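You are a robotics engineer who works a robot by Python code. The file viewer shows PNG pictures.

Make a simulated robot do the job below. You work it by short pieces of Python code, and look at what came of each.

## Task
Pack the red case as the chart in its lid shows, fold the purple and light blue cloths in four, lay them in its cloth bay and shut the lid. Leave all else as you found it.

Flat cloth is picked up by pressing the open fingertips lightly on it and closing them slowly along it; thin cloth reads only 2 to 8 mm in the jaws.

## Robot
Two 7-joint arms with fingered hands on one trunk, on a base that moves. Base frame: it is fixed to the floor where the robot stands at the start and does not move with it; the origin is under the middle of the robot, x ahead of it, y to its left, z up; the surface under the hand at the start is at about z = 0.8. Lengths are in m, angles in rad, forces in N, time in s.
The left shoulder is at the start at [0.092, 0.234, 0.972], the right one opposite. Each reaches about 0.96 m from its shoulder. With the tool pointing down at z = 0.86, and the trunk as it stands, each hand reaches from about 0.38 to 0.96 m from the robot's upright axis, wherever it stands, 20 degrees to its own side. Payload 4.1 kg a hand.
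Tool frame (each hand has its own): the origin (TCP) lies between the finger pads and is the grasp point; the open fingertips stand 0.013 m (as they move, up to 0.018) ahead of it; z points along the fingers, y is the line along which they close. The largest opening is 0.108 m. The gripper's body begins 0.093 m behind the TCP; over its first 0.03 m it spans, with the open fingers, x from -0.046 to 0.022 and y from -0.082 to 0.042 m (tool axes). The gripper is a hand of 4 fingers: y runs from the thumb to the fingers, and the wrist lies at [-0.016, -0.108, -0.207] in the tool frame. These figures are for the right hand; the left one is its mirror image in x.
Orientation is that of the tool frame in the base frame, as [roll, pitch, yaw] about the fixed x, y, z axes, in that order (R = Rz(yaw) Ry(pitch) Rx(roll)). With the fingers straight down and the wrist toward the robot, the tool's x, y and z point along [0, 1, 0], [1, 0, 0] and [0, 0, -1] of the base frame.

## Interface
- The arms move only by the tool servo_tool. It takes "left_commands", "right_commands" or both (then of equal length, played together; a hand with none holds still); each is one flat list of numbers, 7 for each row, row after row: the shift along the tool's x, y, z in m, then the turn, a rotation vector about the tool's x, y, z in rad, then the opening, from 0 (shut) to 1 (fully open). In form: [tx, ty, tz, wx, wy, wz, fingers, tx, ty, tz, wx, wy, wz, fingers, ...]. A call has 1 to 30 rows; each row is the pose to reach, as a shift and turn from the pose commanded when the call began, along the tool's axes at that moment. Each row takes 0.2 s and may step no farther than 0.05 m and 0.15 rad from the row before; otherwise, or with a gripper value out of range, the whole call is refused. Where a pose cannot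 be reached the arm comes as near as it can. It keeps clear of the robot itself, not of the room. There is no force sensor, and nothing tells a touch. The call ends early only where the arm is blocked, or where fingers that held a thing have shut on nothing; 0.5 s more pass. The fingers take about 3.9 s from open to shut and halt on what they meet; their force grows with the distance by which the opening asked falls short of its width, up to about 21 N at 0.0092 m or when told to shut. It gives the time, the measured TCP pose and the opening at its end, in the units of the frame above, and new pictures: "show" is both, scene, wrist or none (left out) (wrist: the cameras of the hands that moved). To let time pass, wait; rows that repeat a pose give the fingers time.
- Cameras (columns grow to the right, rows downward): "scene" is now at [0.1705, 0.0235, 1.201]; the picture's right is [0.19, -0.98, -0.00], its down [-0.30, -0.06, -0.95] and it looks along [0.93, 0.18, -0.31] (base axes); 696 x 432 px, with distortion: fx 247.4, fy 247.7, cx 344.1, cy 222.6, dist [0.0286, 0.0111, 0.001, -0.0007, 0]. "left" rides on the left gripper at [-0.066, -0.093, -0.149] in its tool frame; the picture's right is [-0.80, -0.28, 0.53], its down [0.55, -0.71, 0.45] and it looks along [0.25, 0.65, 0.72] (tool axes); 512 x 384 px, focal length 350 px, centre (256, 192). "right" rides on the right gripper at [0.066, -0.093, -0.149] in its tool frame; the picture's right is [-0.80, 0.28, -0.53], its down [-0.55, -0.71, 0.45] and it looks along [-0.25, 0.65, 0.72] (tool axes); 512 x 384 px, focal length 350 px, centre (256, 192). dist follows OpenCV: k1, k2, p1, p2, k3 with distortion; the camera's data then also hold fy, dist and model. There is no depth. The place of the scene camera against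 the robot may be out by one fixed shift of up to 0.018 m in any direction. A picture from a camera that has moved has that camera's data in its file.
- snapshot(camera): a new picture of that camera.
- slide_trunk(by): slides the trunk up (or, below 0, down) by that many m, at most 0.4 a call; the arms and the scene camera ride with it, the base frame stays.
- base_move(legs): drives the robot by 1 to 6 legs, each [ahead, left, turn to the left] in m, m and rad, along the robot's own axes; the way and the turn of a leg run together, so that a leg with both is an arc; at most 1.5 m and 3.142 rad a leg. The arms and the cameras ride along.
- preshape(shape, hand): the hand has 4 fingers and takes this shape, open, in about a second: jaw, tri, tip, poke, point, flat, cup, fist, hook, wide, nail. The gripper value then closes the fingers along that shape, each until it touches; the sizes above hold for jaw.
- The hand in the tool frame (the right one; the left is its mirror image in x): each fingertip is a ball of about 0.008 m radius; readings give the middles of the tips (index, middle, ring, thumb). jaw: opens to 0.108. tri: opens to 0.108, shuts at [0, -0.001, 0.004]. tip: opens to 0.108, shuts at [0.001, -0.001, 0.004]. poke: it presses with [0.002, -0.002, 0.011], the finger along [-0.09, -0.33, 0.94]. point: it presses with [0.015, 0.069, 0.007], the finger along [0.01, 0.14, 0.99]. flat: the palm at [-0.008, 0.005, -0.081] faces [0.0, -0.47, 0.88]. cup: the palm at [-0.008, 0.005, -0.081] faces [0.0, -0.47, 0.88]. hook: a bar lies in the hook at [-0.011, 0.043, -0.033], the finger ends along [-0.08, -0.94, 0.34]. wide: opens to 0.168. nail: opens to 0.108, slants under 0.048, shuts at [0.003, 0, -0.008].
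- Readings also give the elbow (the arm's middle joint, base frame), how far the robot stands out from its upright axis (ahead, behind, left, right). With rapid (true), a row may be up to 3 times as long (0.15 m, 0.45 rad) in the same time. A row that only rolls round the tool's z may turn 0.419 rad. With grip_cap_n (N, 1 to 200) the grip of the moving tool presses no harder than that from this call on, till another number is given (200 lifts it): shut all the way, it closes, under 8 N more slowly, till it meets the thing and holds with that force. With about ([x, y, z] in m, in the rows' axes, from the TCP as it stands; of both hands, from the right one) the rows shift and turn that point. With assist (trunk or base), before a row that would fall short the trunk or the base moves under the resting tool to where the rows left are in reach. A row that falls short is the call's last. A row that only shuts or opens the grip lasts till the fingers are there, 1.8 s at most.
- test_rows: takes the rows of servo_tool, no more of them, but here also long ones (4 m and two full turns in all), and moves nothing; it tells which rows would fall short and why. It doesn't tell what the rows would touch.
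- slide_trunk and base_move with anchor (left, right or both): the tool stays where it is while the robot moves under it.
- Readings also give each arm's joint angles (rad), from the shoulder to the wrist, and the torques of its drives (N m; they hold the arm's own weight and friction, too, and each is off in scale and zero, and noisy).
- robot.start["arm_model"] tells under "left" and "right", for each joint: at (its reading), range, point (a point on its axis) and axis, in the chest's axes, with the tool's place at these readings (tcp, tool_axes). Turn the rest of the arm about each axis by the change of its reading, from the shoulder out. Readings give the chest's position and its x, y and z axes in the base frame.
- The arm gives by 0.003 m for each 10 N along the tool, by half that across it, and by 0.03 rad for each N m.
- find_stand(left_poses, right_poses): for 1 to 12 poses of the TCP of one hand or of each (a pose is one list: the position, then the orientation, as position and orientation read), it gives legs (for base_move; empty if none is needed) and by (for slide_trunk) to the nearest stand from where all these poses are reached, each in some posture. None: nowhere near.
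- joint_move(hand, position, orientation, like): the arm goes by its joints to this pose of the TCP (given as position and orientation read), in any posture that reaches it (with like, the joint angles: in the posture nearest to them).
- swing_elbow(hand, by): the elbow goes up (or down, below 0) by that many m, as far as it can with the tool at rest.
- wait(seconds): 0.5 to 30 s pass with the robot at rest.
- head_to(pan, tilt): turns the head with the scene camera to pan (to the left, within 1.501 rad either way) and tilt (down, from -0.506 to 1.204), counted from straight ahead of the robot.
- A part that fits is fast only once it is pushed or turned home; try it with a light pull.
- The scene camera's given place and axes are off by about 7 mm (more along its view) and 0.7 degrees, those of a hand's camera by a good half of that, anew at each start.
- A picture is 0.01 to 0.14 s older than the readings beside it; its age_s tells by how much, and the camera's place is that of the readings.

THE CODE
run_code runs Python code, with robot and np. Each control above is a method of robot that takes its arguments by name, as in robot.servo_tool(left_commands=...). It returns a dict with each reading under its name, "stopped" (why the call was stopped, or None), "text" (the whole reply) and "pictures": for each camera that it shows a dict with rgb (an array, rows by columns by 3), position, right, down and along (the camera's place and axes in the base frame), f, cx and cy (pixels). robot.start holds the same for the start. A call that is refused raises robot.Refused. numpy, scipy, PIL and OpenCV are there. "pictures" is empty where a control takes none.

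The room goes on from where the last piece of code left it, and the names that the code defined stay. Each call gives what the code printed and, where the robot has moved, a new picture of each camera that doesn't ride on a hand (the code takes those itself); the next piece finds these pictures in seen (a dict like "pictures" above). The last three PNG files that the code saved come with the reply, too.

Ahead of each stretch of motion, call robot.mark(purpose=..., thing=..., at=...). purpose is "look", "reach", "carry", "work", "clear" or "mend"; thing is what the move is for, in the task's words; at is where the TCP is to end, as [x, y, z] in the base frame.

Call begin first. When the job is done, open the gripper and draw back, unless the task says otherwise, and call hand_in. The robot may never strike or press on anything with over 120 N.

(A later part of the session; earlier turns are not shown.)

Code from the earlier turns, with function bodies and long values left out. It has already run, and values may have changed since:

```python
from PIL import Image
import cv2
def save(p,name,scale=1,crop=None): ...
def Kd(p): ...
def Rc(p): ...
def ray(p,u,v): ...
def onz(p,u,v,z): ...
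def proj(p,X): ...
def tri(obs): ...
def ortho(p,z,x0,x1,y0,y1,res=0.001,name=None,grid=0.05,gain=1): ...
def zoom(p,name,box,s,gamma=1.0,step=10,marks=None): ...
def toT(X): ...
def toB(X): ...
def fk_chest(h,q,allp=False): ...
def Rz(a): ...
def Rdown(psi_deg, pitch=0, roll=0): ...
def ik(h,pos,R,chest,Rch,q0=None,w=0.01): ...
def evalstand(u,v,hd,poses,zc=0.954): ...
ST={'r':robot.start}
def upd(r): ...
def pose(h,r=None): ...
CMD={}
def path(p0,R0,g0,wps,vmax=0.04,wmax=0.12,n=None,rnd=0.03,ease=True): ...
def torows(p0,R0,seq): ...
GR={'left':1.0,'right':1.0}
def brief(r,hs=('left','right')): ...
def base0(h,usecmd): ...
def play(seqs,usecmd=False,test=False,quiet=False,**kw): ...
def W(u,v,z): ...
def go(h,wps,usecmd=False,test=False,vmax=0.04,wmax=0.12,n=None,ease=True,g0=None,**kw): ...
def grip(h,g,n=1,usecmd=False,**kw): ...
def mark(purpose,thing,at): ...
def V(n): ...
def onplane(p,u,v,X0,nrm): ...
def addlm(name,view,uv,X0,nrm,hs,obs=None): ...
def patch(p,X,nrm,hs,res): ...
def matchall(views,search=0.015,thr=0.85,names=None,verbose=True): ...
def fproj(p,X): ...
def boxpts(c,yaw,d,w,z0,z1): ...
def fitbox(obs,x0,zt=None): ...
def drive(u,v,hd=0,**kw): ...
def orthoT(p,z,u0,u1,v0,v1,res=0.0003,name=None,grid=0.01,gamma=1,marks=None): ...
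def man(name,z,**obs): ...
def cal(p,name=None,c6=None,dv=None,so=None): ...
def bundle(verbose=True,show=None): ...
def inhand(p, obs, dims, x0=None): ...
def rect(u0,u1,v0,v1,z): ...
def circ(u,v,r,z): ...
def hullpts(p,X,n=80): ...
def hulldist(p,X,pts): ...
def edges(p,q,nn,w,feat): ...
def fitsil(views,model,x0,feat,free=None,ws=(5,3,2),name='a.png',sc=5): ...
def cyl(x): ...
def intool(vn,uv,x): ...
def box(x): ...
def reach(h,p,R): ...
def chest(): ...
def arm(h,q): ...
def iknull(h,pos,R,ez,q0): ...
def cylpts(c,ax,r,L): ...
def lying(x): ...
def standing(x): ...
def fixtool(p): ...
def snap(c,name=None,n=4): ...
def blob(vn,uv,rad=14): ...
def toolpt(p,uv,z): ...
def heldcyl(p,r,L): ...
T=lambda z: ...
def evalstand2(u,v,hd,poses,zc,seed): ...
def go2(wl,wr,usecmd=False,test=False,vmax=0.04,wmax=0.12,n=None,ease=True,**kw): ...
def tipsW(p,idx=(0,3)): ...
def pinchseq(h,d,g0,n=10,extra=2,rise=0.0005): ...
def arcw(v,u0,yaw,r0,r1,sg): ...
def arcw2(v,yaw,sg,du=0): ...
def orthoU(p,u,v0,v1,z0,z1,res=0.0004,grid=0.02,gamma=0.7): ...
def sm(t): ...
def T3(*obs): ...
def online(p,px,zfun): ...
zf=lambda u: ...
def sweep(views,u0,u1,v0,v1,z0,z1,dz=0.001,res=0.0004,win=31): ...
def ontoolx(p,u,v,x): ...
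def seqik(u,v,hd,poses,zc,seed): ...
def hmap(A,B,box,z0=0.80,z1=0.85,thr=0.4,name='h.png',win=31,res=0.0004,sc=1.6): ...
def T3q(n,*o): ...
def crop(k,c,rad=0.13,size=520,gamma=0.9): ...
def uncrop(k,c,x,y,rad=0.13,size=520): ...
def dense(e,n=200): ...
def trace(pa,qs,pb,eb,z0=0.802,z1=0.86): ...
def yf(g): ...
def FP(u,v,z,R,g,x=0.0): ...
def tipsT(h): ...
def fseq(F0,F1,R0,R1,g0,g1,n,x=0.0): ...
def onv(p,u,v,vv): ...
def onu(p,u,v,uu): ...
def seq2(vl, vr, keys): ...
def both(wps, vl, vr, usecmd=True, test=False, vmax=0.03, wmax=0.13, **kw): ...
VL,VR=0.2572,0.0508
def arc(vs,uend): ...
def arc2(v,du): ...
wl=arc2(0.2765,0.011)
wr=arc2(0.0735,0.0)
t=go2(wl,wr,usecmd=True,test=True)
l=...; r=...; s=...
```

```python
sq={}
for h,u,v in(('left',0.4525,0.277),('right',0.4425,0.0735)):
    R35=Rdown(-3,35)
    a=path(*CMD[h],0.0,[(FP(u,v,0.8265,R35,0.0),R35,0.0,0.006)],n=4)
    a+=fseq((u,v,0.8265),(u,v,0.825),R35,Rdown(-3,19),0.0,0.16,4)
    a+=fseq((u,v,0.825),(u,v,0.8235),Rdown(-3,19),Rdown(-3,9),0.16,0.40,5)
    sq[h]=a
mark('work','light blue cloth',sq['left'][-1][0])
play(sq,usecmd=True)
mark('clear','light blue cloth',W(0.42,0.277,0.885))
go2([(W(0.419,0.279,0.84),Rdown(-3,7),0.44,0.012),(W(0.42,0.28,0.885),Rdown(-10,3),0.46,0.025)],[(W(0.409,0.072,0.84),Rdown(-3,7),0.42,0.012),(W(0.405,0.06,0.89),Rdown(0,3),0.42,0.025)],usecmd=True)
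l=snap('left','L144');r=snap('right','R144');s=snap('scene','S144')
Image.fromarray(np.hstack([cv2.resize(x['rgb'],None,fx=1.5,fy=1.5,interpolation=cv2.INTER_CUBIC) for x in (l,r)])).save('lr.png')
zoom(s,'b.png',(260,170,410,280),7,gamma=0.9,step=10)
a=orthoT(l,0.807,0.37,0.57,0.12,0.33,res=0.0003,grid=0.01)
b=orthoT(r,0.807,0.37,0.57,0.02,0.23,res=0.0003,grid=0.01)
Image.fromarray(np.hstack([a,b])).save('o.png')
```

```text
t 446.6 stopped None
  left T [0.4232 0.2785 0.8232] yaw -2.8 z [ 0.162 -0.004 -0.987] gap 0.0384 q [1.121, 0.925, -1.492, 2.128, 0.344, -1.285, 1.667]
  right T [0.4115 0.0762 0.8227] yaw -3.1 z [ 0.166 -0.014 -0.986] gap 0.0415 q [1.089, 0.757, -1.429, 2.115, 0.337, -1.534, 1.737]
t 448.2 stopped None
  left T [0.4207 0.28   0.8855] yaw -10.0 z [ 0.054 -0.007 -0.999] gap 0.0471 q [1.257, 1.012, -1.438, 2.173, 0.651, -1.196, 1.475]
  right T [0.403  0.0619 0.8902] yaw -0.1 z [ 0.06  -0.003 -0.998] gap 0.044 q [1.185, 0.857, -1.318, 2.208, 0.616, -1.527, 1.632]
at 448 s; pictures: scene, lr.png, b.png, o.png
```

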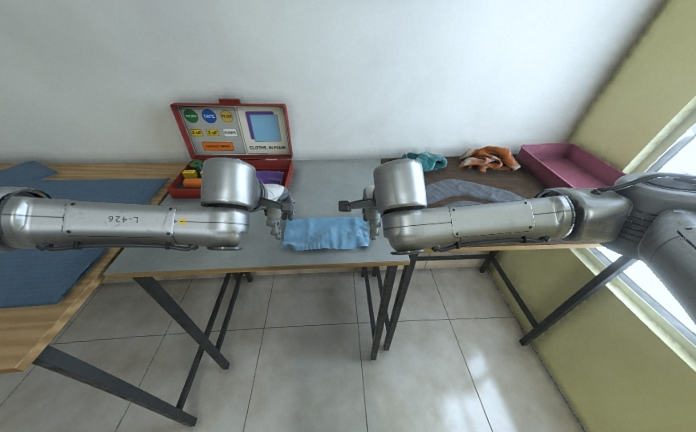

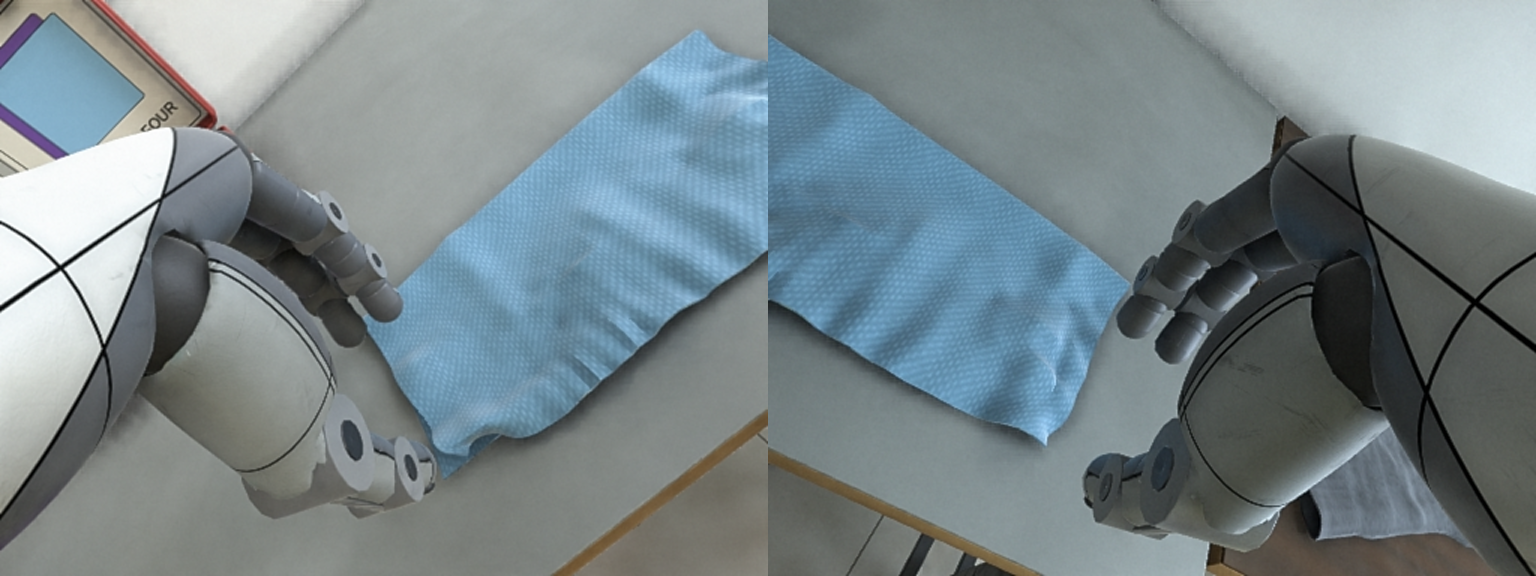

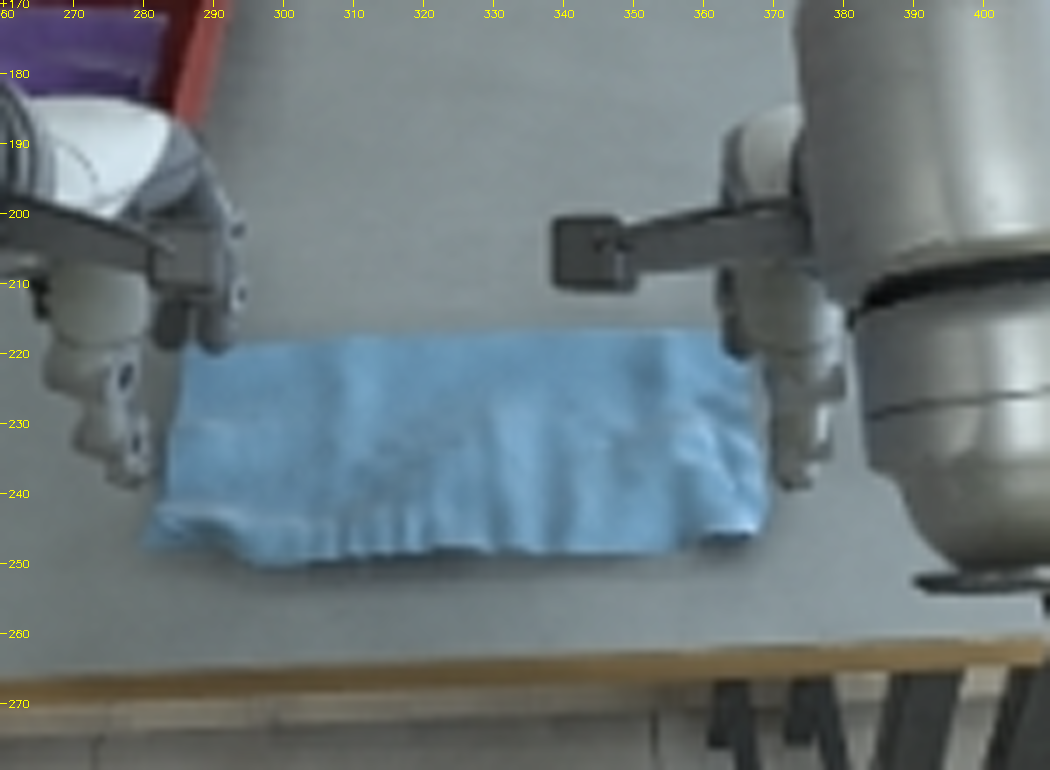

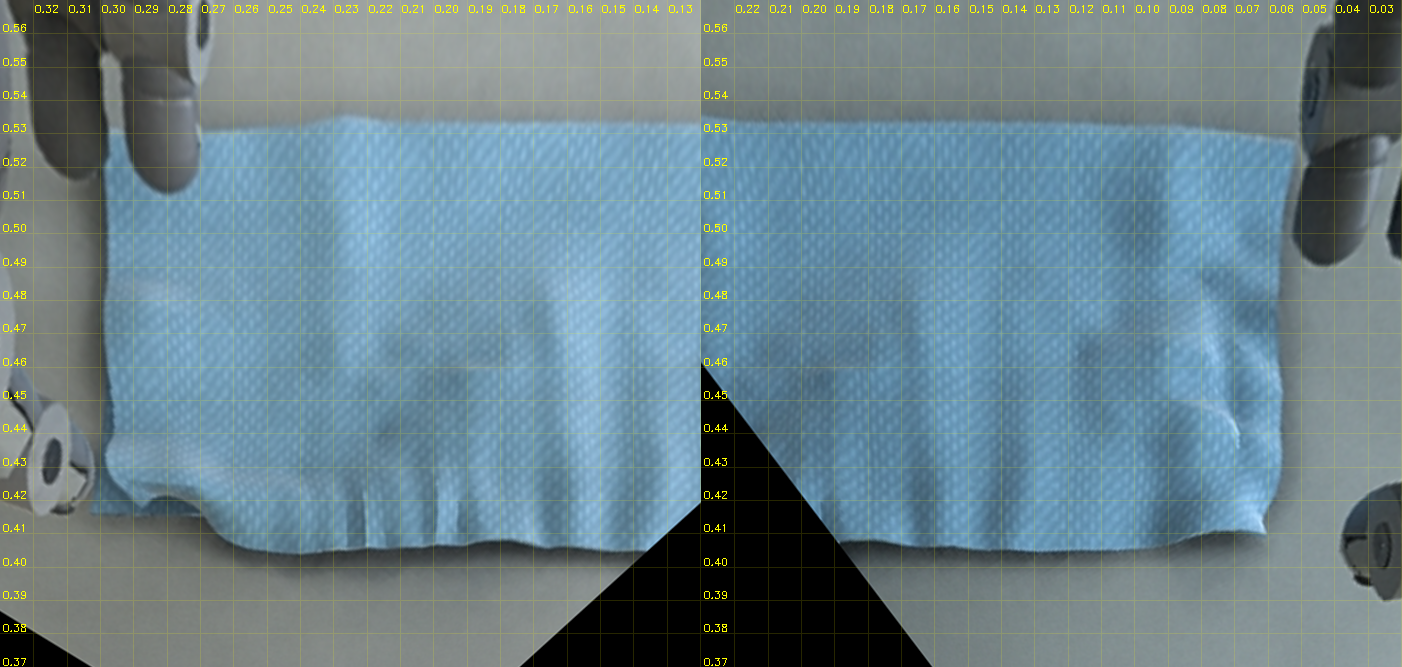

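```python
wl=[(W(0.45,0.24,0.888),Rdown(-45),0.5),(W(0.472,0.1775,0.87),Rdown(-90,0.3),0.54)]
wr=[(W(0.39,-0.05,0.94),Rdown(4),0.4),(W(0.37,-0.15,0.965),Rdown(8),0.4)]
t=go2(wl,wr,usecmd=True,test=True,wmax=0.14)
if 'every row is in reach' in t['text']:
    mark('reach','light blue cloth',W(0.472,0.1775,0.87))
    go2(wl,wr,usecmd=True,wmax=0.14)
    r=drive(-0.01,0.316,0,anchor='left')
    for h in('left','right'): CMD[h]=pose(h)
    brief(r)
    l=snap('left','L145');s=snap('scene','S145')
    orthoT(s,0.806,0.37,0.58,0.02,0.34,res=0.0003,name='o.png',grid=0.01,gamma=0.9)
    orthoT(l,0.806,0.37,0.58,0.02,0.34,res=0.0003,name='o2.png',grid=0.01,gamma=0.9)
```

```text
12 rows: every row is in reach
left fingertips at the last pose, as now bent (base frame): [[0.481, -0.062, 0.866], [0.498, -0.07, 0.865], [0.531, -0.042, 0.93], [0.519, -0.009, 0.867]]
right fingertips at the last pose, as now bent (base frame): [[0.302, -0.289, 0.961], [0.297, -0.307, 0.961], [0.255, -0.312, 1.025], [0.242, -0.283, 0.962]]
t 451.6 stopped None
  left T [0.4726 0.1776 0.8692] yaw -89.6 z [ 0. -0. -1.] gap 0.0573 q [1.422, 0.716, -1.353, 1.487, 1.957, -0.911, -0.677]
  right T [ 0.3671 -0.1489  0.9645] yaw 7.6 z [ 0.009  0.001 -1.   ] gap 0.044 q [1.084, 1.522, -1.115, 2.368, 0.979, -1.089, 1.173]
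stopped None base [-0.0157  0.3137  0.    ] -0.009072529164645607
t 457.3 stopped None
  left T [0.4696 0.174  0.8696] yaw -89.9 z [ 0. -0. -1.] gap 0.0573 q [1.531, 0.565, -1.562, 2.04, 1.262, -0.667, 0.333]
  right T [0.5611 0.0103 0.9647] yaw 7.2 z [ 0.009 -0.001 -1.   ] gap 0.044 q [1.103, 1.522, -1.143, 2.367, 0.974, -1.082, 1.18]
at 457 s; pictures: scene, o.png, o2.png
```

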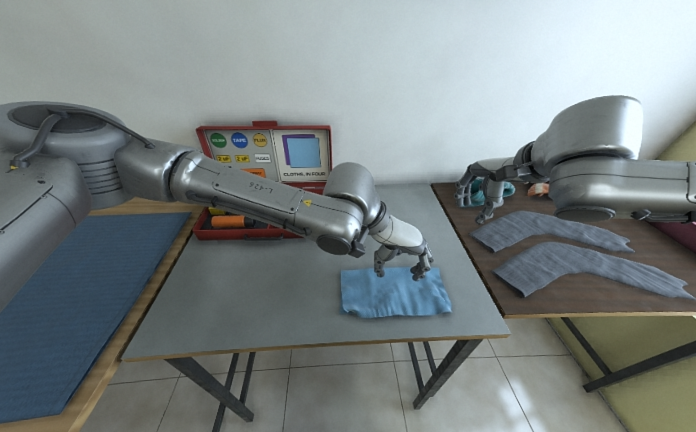

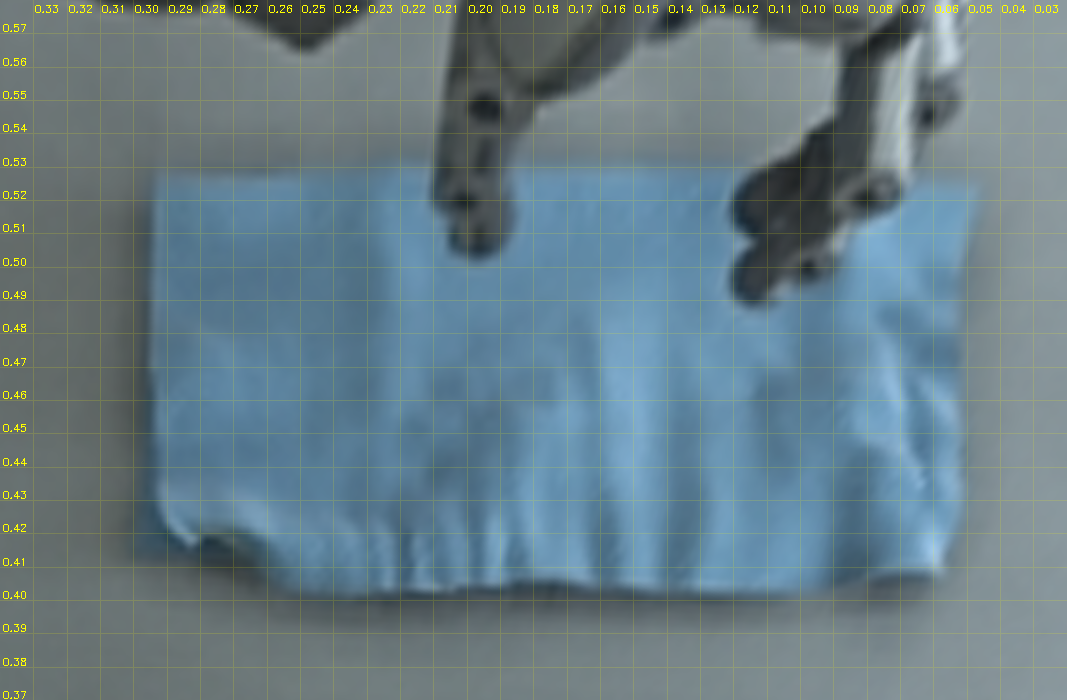

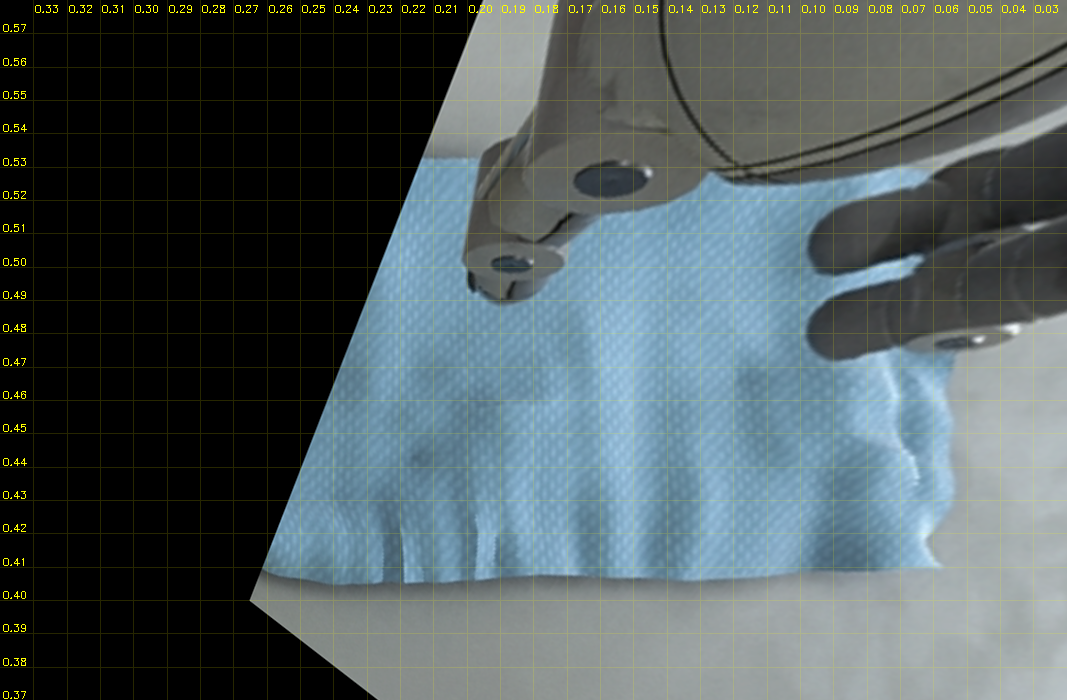

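```python
RL=Rdown(-90,0.3)
mark('reach','light blue cloth',W(0.471,0.1775,0.8127))
sq=path(*pose('left'),GR['left'],[(W(0.471,0.1775,0.826),RL,0.54,0.025),(W(0.471,0.1775,0.8165),RL,0.54,0.007),(W(0.471,0.1775,0.8124),RL,0.54,0.003)])
play({'left':sq})
print(tipsT('left'))
mark('work','light blue cloth',W(0.471,0.1775,0.813))
p0=W(0.471,0.1775,0.8124)
sq=[(p0+[0,0,0.0005*min(1,k/12)],RL,0.54*max(0,1-k/12)) for k in range(1,15)]
play({'left':sq},usecmd=True,grip_cap_n=11)
l=snap('left','L146',n=1);s=snap('scene','S146',n=1)
zoom(l,'a.png',(100,80,512,384),2.5,gamma=0.9,step=20)
zoom(s,'b.png',(325,230,475,335),7,gamma=0.9)
orthoT(s,0.806,0.37,0.58,0.02,0.34,res=0.0003,name='o.png',grid=0.01,gamma=0.9)
print(tipsT('left'))
```

```text
t 459.0 stopped None
  left T [0.4709 0.177  0.8138] yaw -90.0 z [-0.    -0.004 -1.   ] gap 0.0573 q [1.426, 0.531, -1.607, 1.99, 1.147, -0.639, 0.325]
[[0.4608 0.1411 0.8099]
 [0.4806 0.1408 0.8105]
 [0.4978 0.1845 0.8739]
 [0.4748 0.2141 0.8103]]
t 462.5 stopped None
  left T [0.471  0.1772 0.8138] yaw -90.0 z [-0.002 -0.004 -1.   ] gap 0.0105 q [1.426, 0.531, -1.607, 1.99, 1.148, -0.639, 0.325]
[[0.4615 0.1658 0.8098]
 [0.4802 0.1664 0.8109]
 [0.4984 0.1813 0.8846]
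 [0.4703 0.184  0.8125]]
at 462 s; pictures: scene, a.png, b.png, o.png
```

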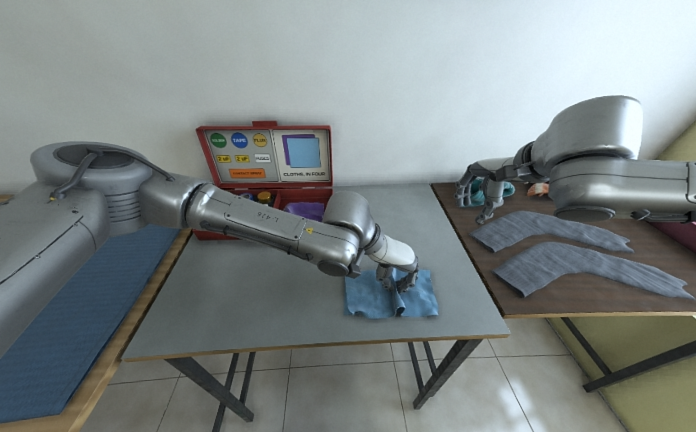

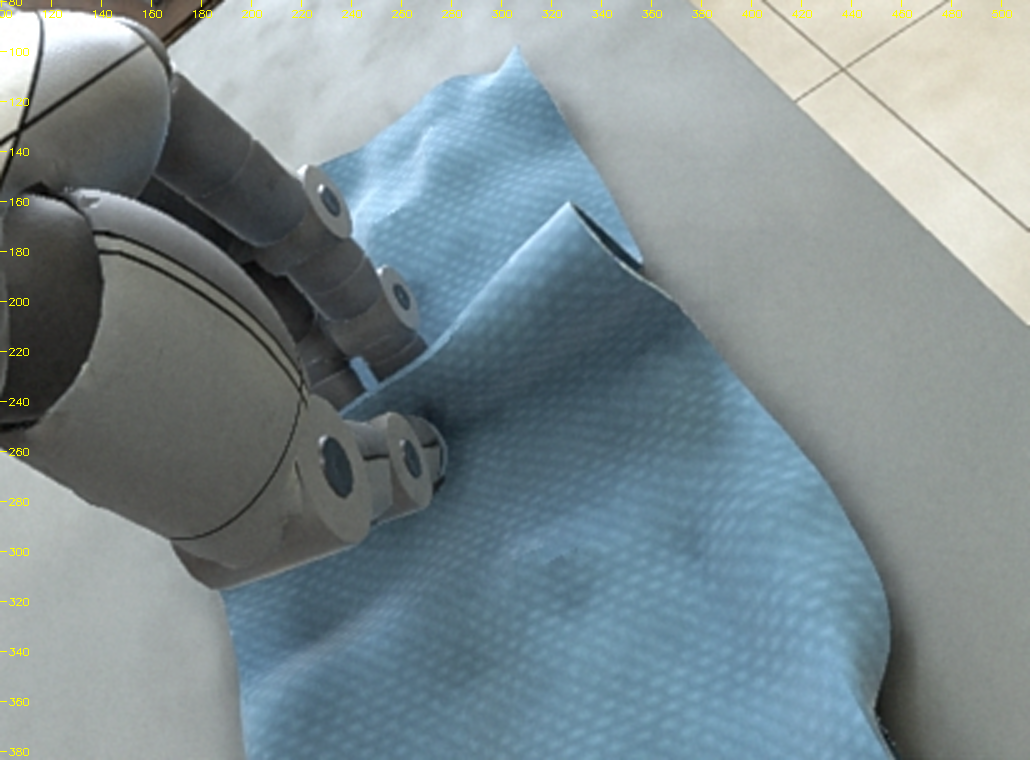

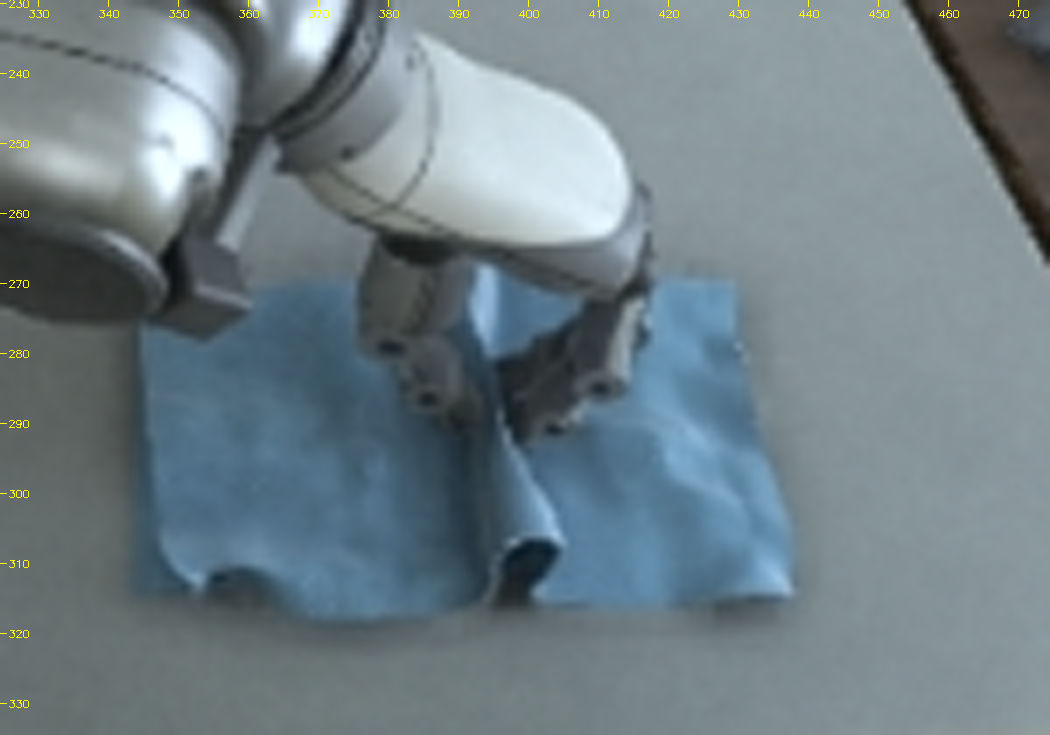

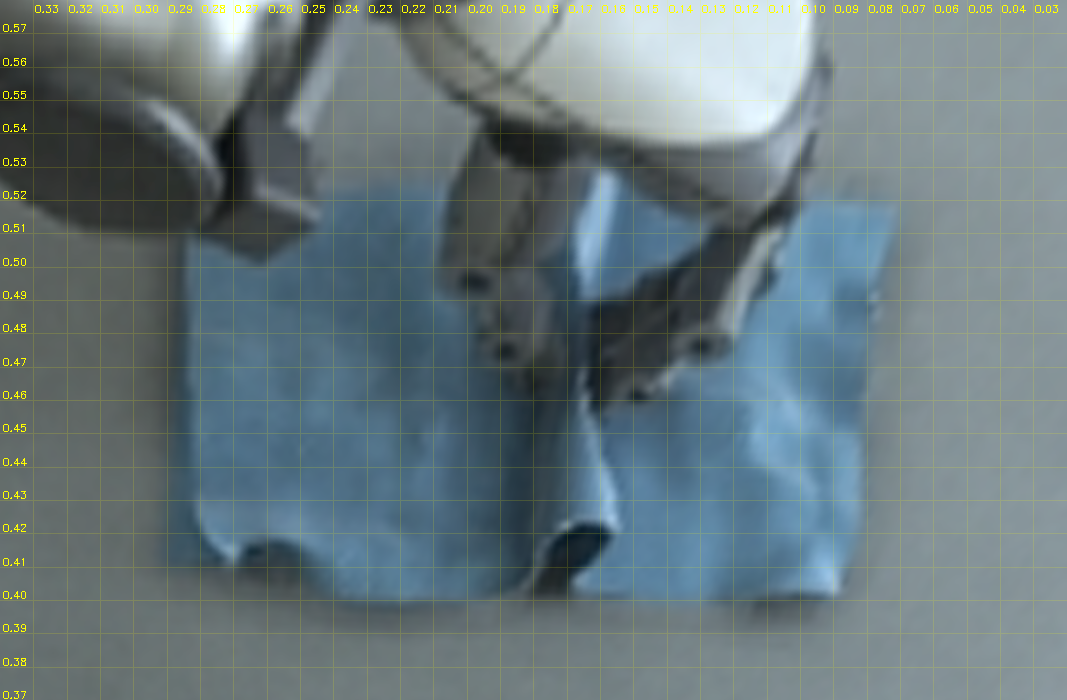

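```python
F0=toT(CMD['left'][0]+RL@np.array([0,yf(0),0.0042]));print(F0)
F1=(0.471,0.167,0.8086)
Ra,Rb,Rc_,Rd=Rdown(-90,-7),Rdown(-90,-13),Rdown(-90,4),Rdown(-90,6)
sq=fseq(F0,F1,RL,Ra,0.0,0.07,1)+fseq(F1,F1,Ra,Rb,0.07,0.2,2)+fseq(F1,F1,Rb,Rb,0.2,0.2,1)+fseq(F1,F1,Rb,Rc_,0.2,0.2,3)
sq+=fseq(F1,(0.471,0.169,0.8086),Rc_,Rd,0.2,0.0,6);sq+=[sq[-1]]*2
for p,R,g in sq: print(toT(p+R@[0,yf(g),0.0042]).round(4),toT(p+R@[0,-yf(g)-0.001,0.0025]).round(4),round(g,2))
mark('mend','light blue cloth',sq[-1][0])
play({'left':sq},usecmd=True,grip_cap_n=11)
l=snap('left','L147',n=1);s=snap('scene','S147',n=1)
zoom(l,'a.png',(100,80,512,384),2.5,gamma=0.9,step=20)
zoom(s,'b.png',(325,230,475,335),7,gamma=0.9)
orthoT(s,0.806,0.37,0.58,0.02,0.34,res=0.0003,name='o.png',grid=0.01,gamma=0.9)
print(tipsT('left'))
```

```text
[0.471  0.1695 0.8087]
[0.471  0.167  0.8086] [0.471  0.1911 0.8133] 0.07
[0.471  0.167  0.8086] [0.471  0.1977 0.8157] 0.14
[0.471  0.167  0.8086] [0.471  0.204  0.8189] 0.2
[0.471  0.167  0.8086] [0.471  0.204  0.8189] 0.2
[0.471  0.167  0.8086] [0.471  0.2049 0.8152] 0.2
[0.471  0.167  0.8086] [0.471  0.2053 0.8114] 0.2
[0.471  0.167  0.8086] [0.471  0.2054 0.8076] 0.2
[0.471  0.1673 0.8086] [0.471  0.2022 0.8077] 0.17
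[0.471  0.1677 0.8086] [0.471  0.199  0.8078] 0.13
[0.471  0.168  0.8086] [0.471  0.1957 0.8079] 0.1
[0.471  0.1683 0.8086] [0.471  0.1925 0.808 ] 0.07
[0.471  0.1687 0.8086] [0.471  0.1893 0.8083] 0.03
[0.471  0.169  0.8086] [0.471  0.1861 0.8085] 0.0
[0.471  0.169  0.8086] [0.471  0.1861 0.8085] 0.0
[0.471  0.169  0.8086] [0.471  0.1861 0.8085] 0.0
t 466.0 stopped None
  left T [0.4711 0.1772 0.8128] yaw -89.9 z [ 0.002 -0.104 -0.995] gap 0.0112 q [1.358, 0.569, -1.592, 2.007, 1.068, -0.562, 0.323]
[[0.4624 0.1654 0.81  ]
 [0.4817 0.1664 0.8114]
 [0.4979 0.1881 0.8825]
 [0.4695 0.1833 0.8112]]
at 466 s; pictures: scene, a.png, b.png, o.png
```

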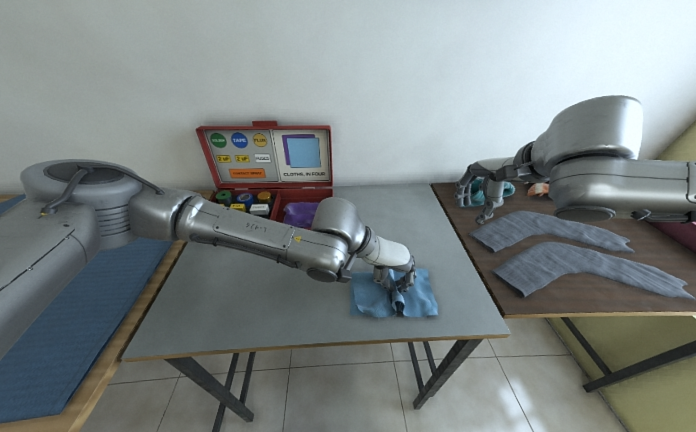

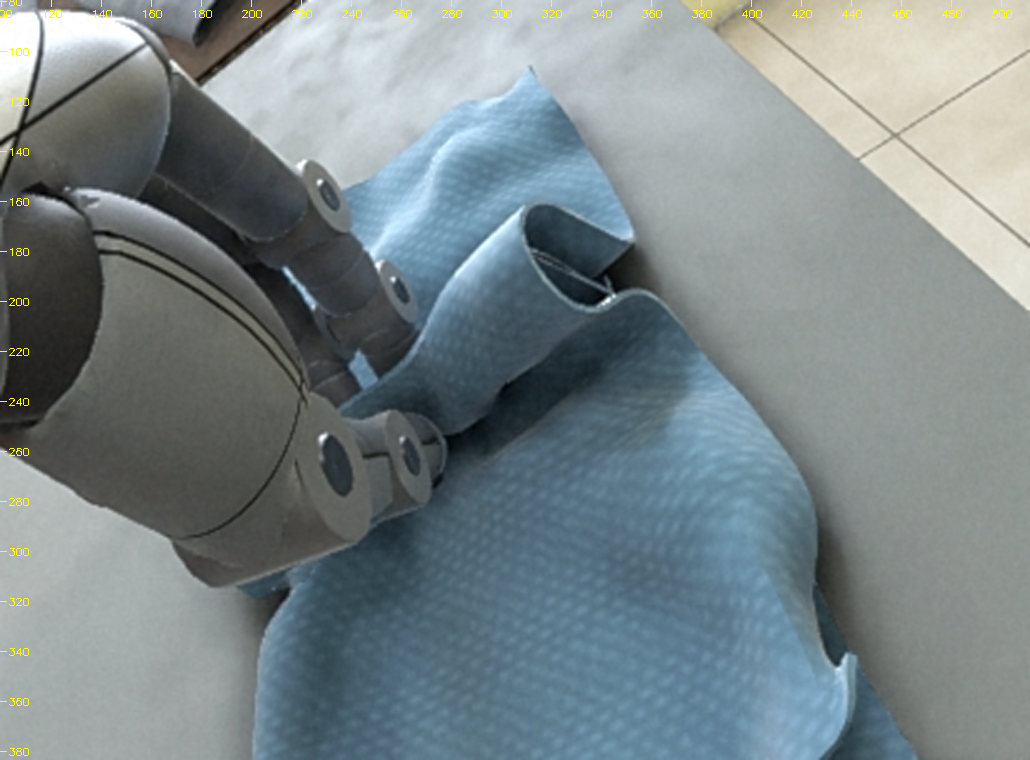

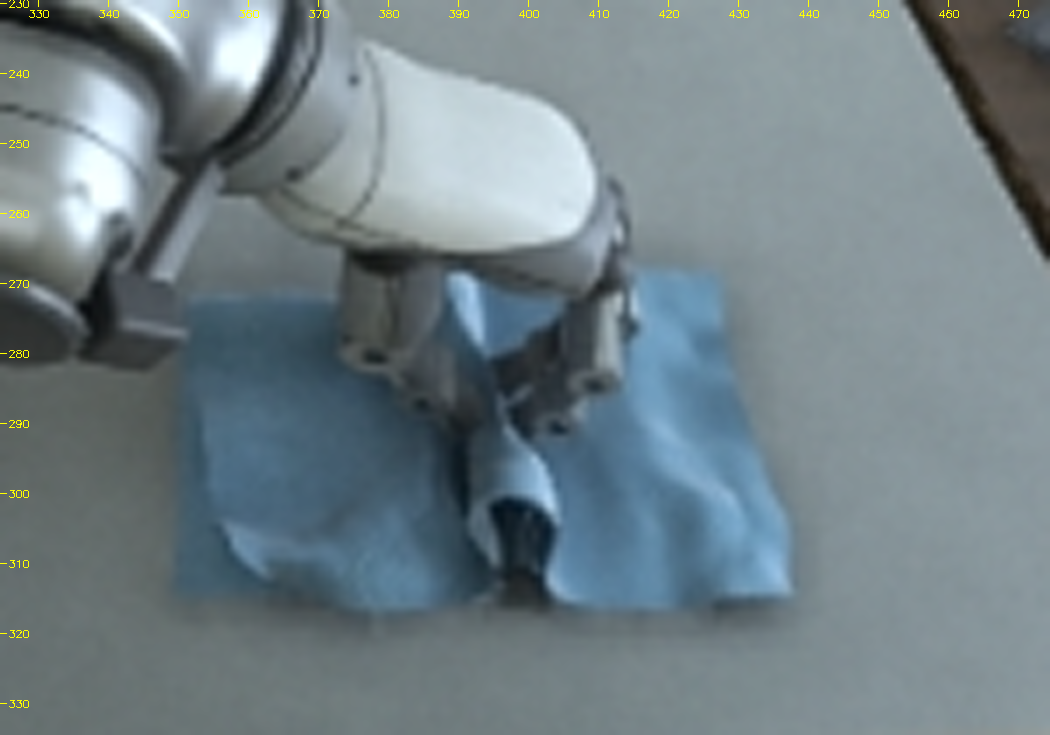

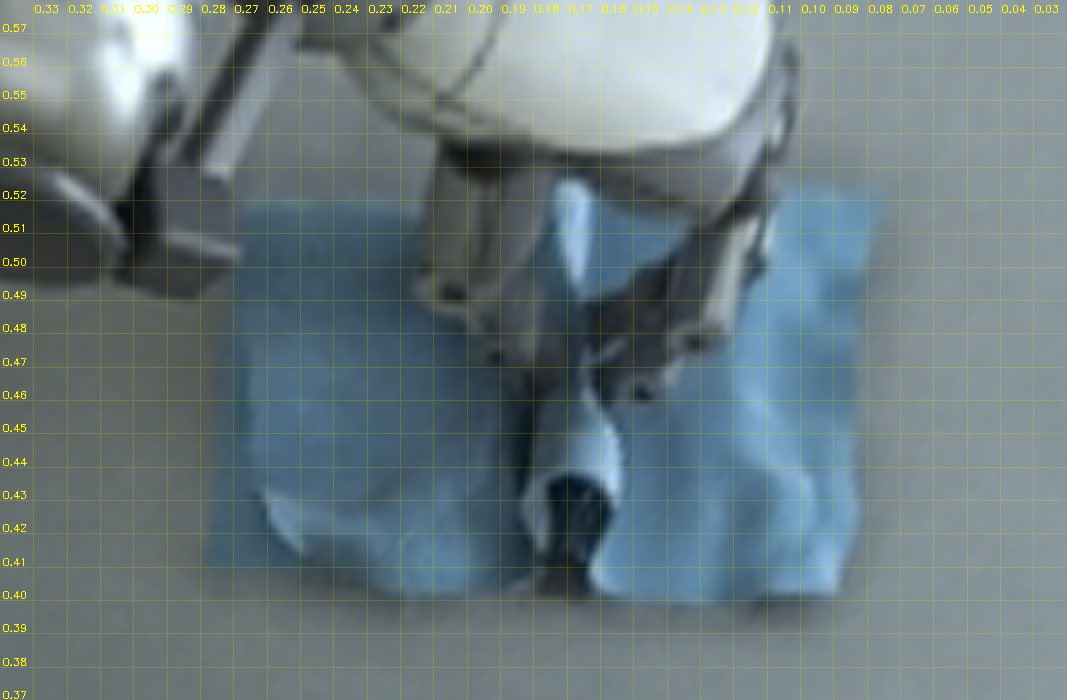

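```python
mark('carry','light blue cloth',W(0.745,0.27,0.938))
R3=Rdown(-90,3)
sq=path(*CMD['left'],0.0,[(W(0.471,0.177,0.84),Rd,0,0.012),(W(0.476,0.18,0.925),R3,0,0.025),(W(0.55,0.215,0.948),R3,0,0.035),(W(0.69,0.26,0.946),Rdown(-91,2),0,0.04),(W(0.745,0.27,0.938),Rdown(-91,2),0,0.03)])
play({'left':sq},usecmd=True,grip_cap_n=9)
l=snap('left','L148',n=1);s=snap('scene','S148',n=1)
zoom(l,'a.png',(100,40,512,384),2.5,gamma=0.9,step=20)
zoom(s,'b.png',(270,130,400,250),7,gamma=0.8)
print(ST['r']['left_fingertips'])
```

```text
t 470.4 stopped None
  left T [0.7449 0.2693 0.938 ] yaw -91.2 z [ 0.003 -0.034 -0.999] gap 0.0077 q [1.55, 0.417, -1.211, 0.909, 2.056, -1.161, -0.897]
[[-0.0095, 0.0122, 0.0039], [0.0091, 0.0103, 0.0044], [0.0269, -0.0036, -0.0704], [-0.0016, -0.0069, 0.0014]]
at 471 s; pictures: scene, a.png, b.png
```

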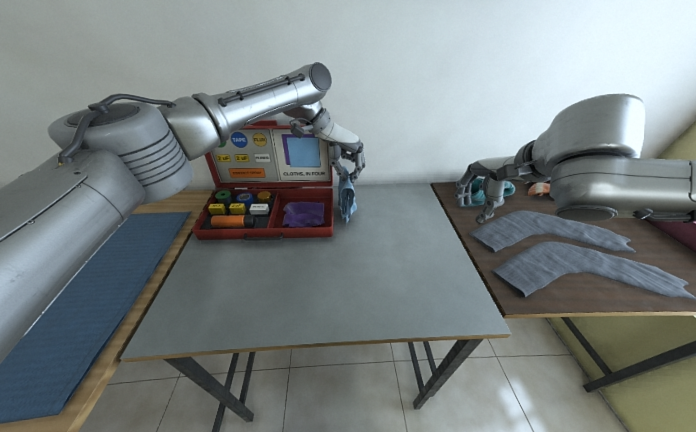

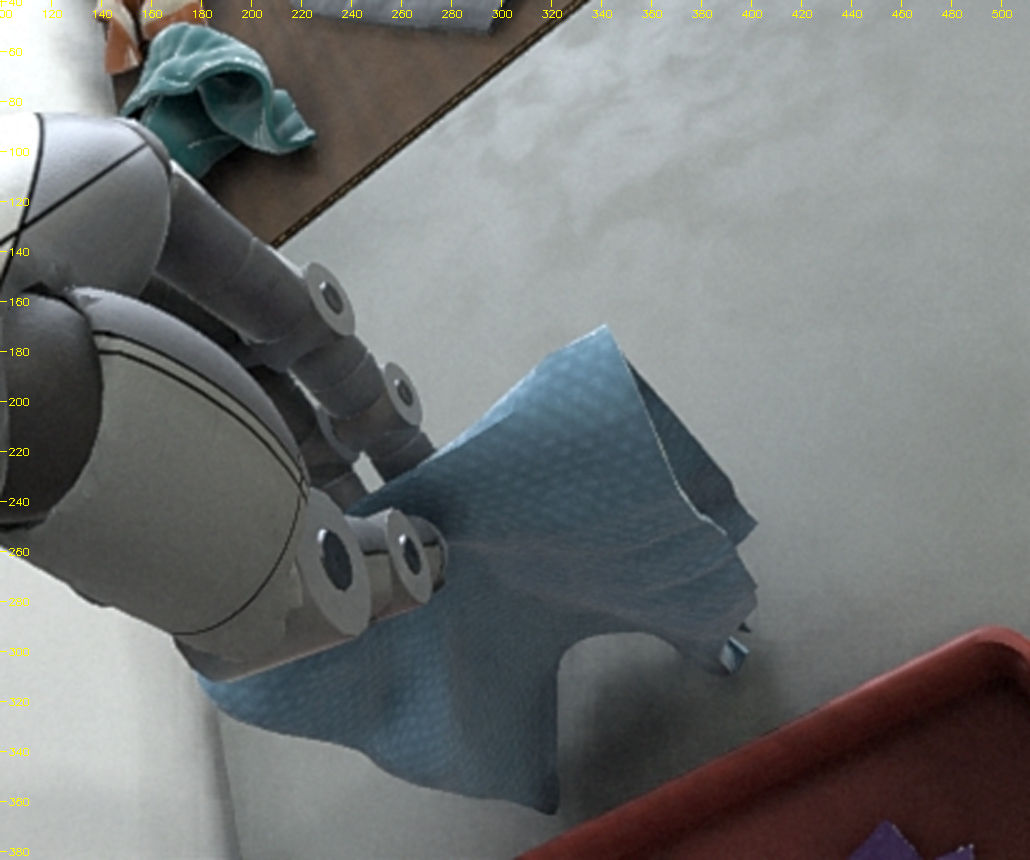

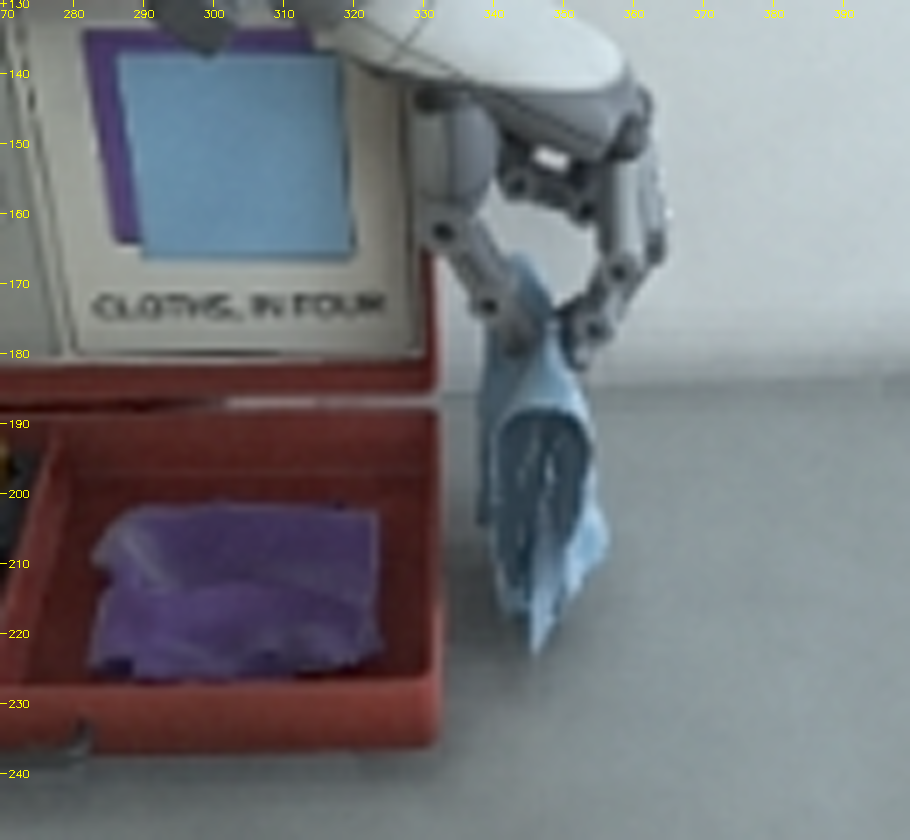

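```python
U=0.745
mark('carry','light blue cloth',W(U,0.445,0.852))
sq=path(*CMD['left'],0.0,[(W(U,0.29,0.919),Rdown(-91,4),0,0.02),(W(U,0.335,0.912),Rdown(-91,10),0,0.02),(W(U,0.38,0.892),Rdown(-91,20),0,0.02),(W(U,0.415,0.874),Rdown(-91,28),0,0.016),(W(U,0.444,0.866),Rdown(-91,31),0,0.012),(W(U,0.446,0.853),Rdown(-91,31),0,0.008)])
play({'left':sq},usecmd=True)
l=snap('left','L149',n=1);s=snap('scene','S149',n=1)
zoom(l,'a.png',(100,40,512,384),2.5,gamma=0.9,step=20)
zoom(s,'b.png',(230,150,360,250),8,gamma=0.8)
print(ST['r']['left_fingertips'])
```

```text
t 474.4 stopped None
  left T [0.7456 0.4459 0.8528] yaw -91.0 z [-0.01  -0.514 -0.858] gap 0.0071 q [1.171, 0.597, -0.824, 0.7, 2.325, -1.363, -1.494]
[[-0.0095, 0.0122, 0.0039], [0.01, 0.0096, 0.0038], [0.0269, -0.0036, -0.0704], [-0.0016, -0.0069, 0.0014]]
at 474 s; pictures: scene, a.png, b.png
```

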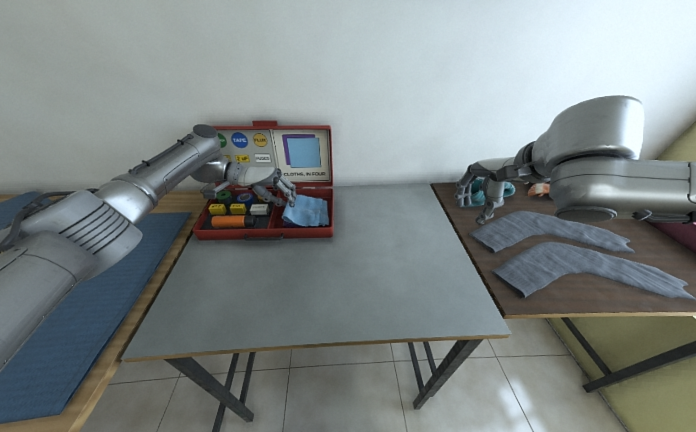

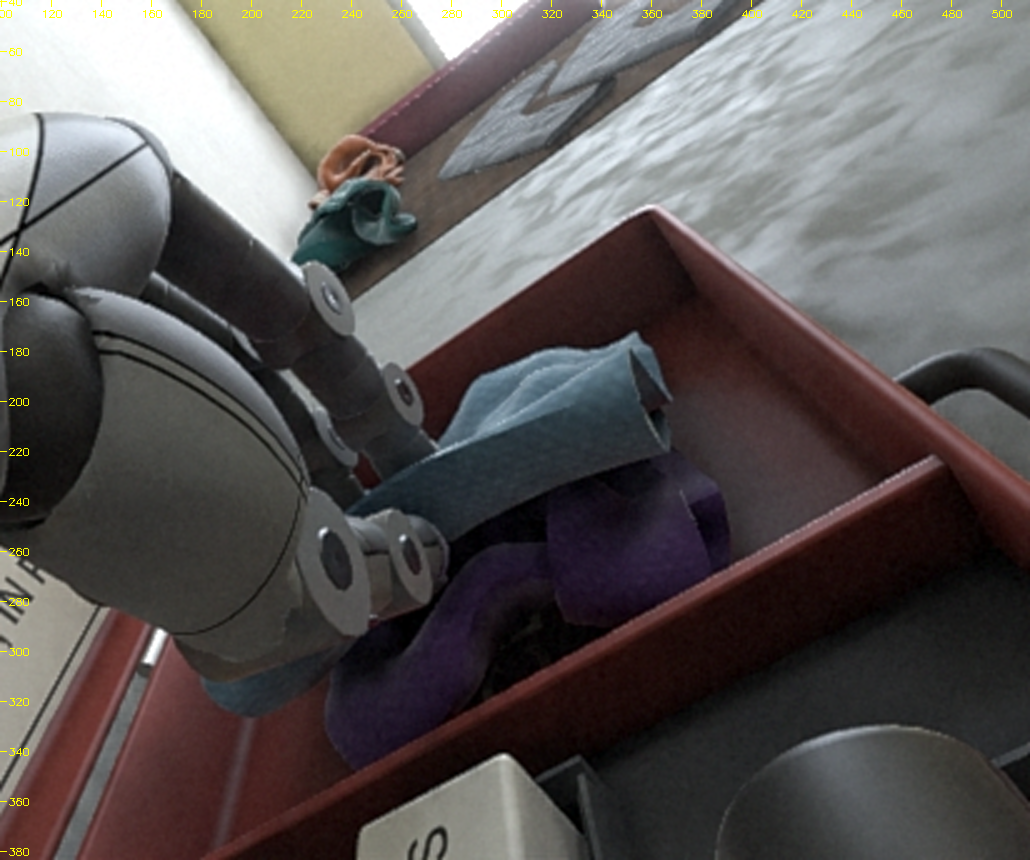

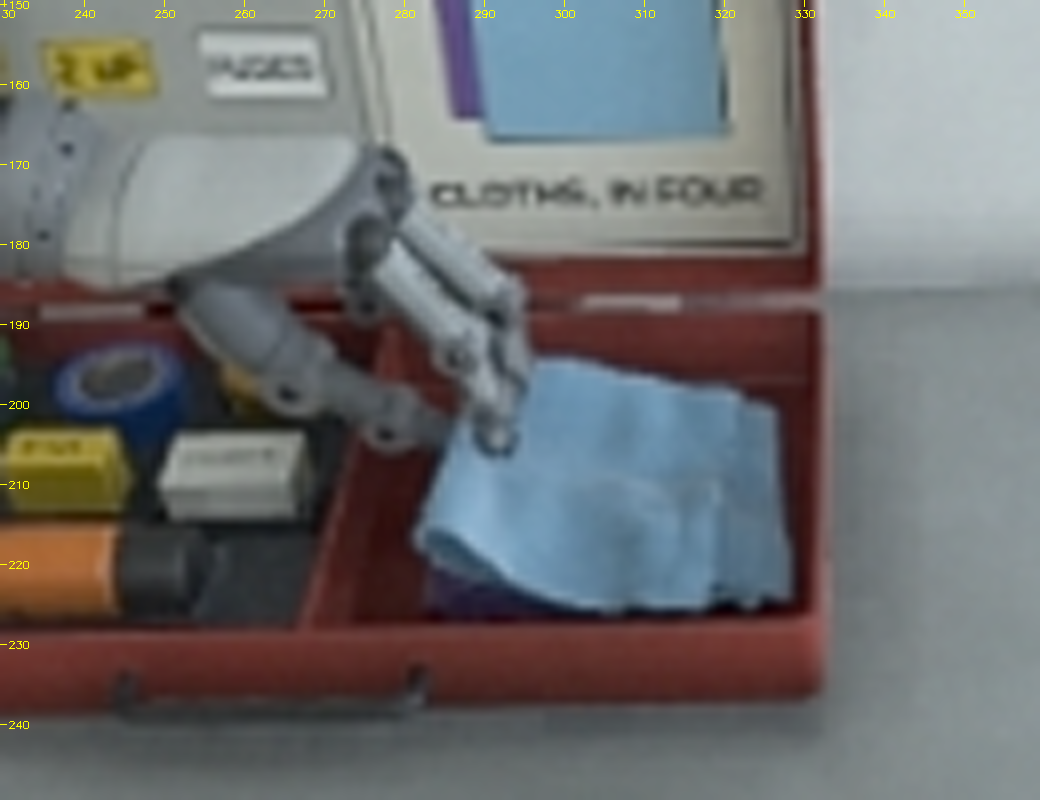

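```python
mark('clear','light blue cloth',W(0.72,0.46,0.93))
sq=path(*CMD['left'],0.0,[(W(U,0.444,0.849),Rdown(-91,26),0.07,0.003),(W(U,0.443,0.848),Rdown(-91,20),0.24,0.001),(W(U,0.447,0.853),Rdown(-91,18),0.34,0.003),(W(U,0.458,0.885),Rdown(-91,14),0.36,0.012),(W(0.72,0.462,0.935),Rdown(-85,8),0.38,0.025)])
for p,R,g in sq[:9]: print(toT(p+R@[0,-yf(g)-0.001,0.0025]).round(3),toT(p+R@[0,-0.024-0.042*g,-0.018]).round(3),toT(p+R@[0,-0.03-0.03*g,-0.048]).round(3),round(g,2))
play({'left':sq},usecmd=True)
l=snap('left','L150');s=snap('scene','S150')
zoom(l,'a.png',(100,40,512,384),2.5,gamma=0.9,step=20)
zoom(s,'b.png',(230,150,360,250),8,gamma=0.8)
a=orthoT(l,0.835,0.64,0.85,0.30,0.51,res=0.0003,grid=0.01,gamma=0.8)
b=orthoT(s,0.835,0.64,0.85,0.30,0.51,res=0.0003,grid=0.01,gamma=0.8)
Image.fromarray(np.hstack([a,b])).save('o.png')
```

```text
[0.745 0.453 0.845] [0.746 0.476 0.855] [0.746 0.496 0.878] 0.02
[0.745 0.454 0.842] [0.746 0.476 0.854] [0.746 0.494 0.878] 0.07
[0.745 0.46  0.839] [0.746 0.479 0.853] [0.746 0.494 0.88 ] 0.18
[0.745 0.465 0.839] [0.746 0.483 0.854] [0.746 0.496 0.882] 0.26
[0.745 0.469 0.841] [0.746 0.486 0.856] [0.746 0.498 0.884] 0.3
[0.745 0.473 0.846] [0.746 0.49  0.862] [0.746 0.501 0.89 ] 0.34
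[0.745 0.477 0.856] [0.746 0.494 0.872] [0.746 0.504 0.901] 0.35
[0.745 0.482 0.867] [0.746 0.497 0.884] [0.746 0.507 0.913] 0.35
[0.741 0.485 0.882] [0.741 0.501 0.9  ] [0.742 0.509 0.929] 0.36
t 477.8 stopped None
  left T [0.72   0.4611 0.935 ] yaw -85.2 z [ 0.014 -0.14  -0.99 ] gap 0.04 q [1.344, 0.876, -1.124, 1.3, 2.136, -1.107, -0.934]
at 478 s; pictures: scene, a.png, b.png, o.png
```

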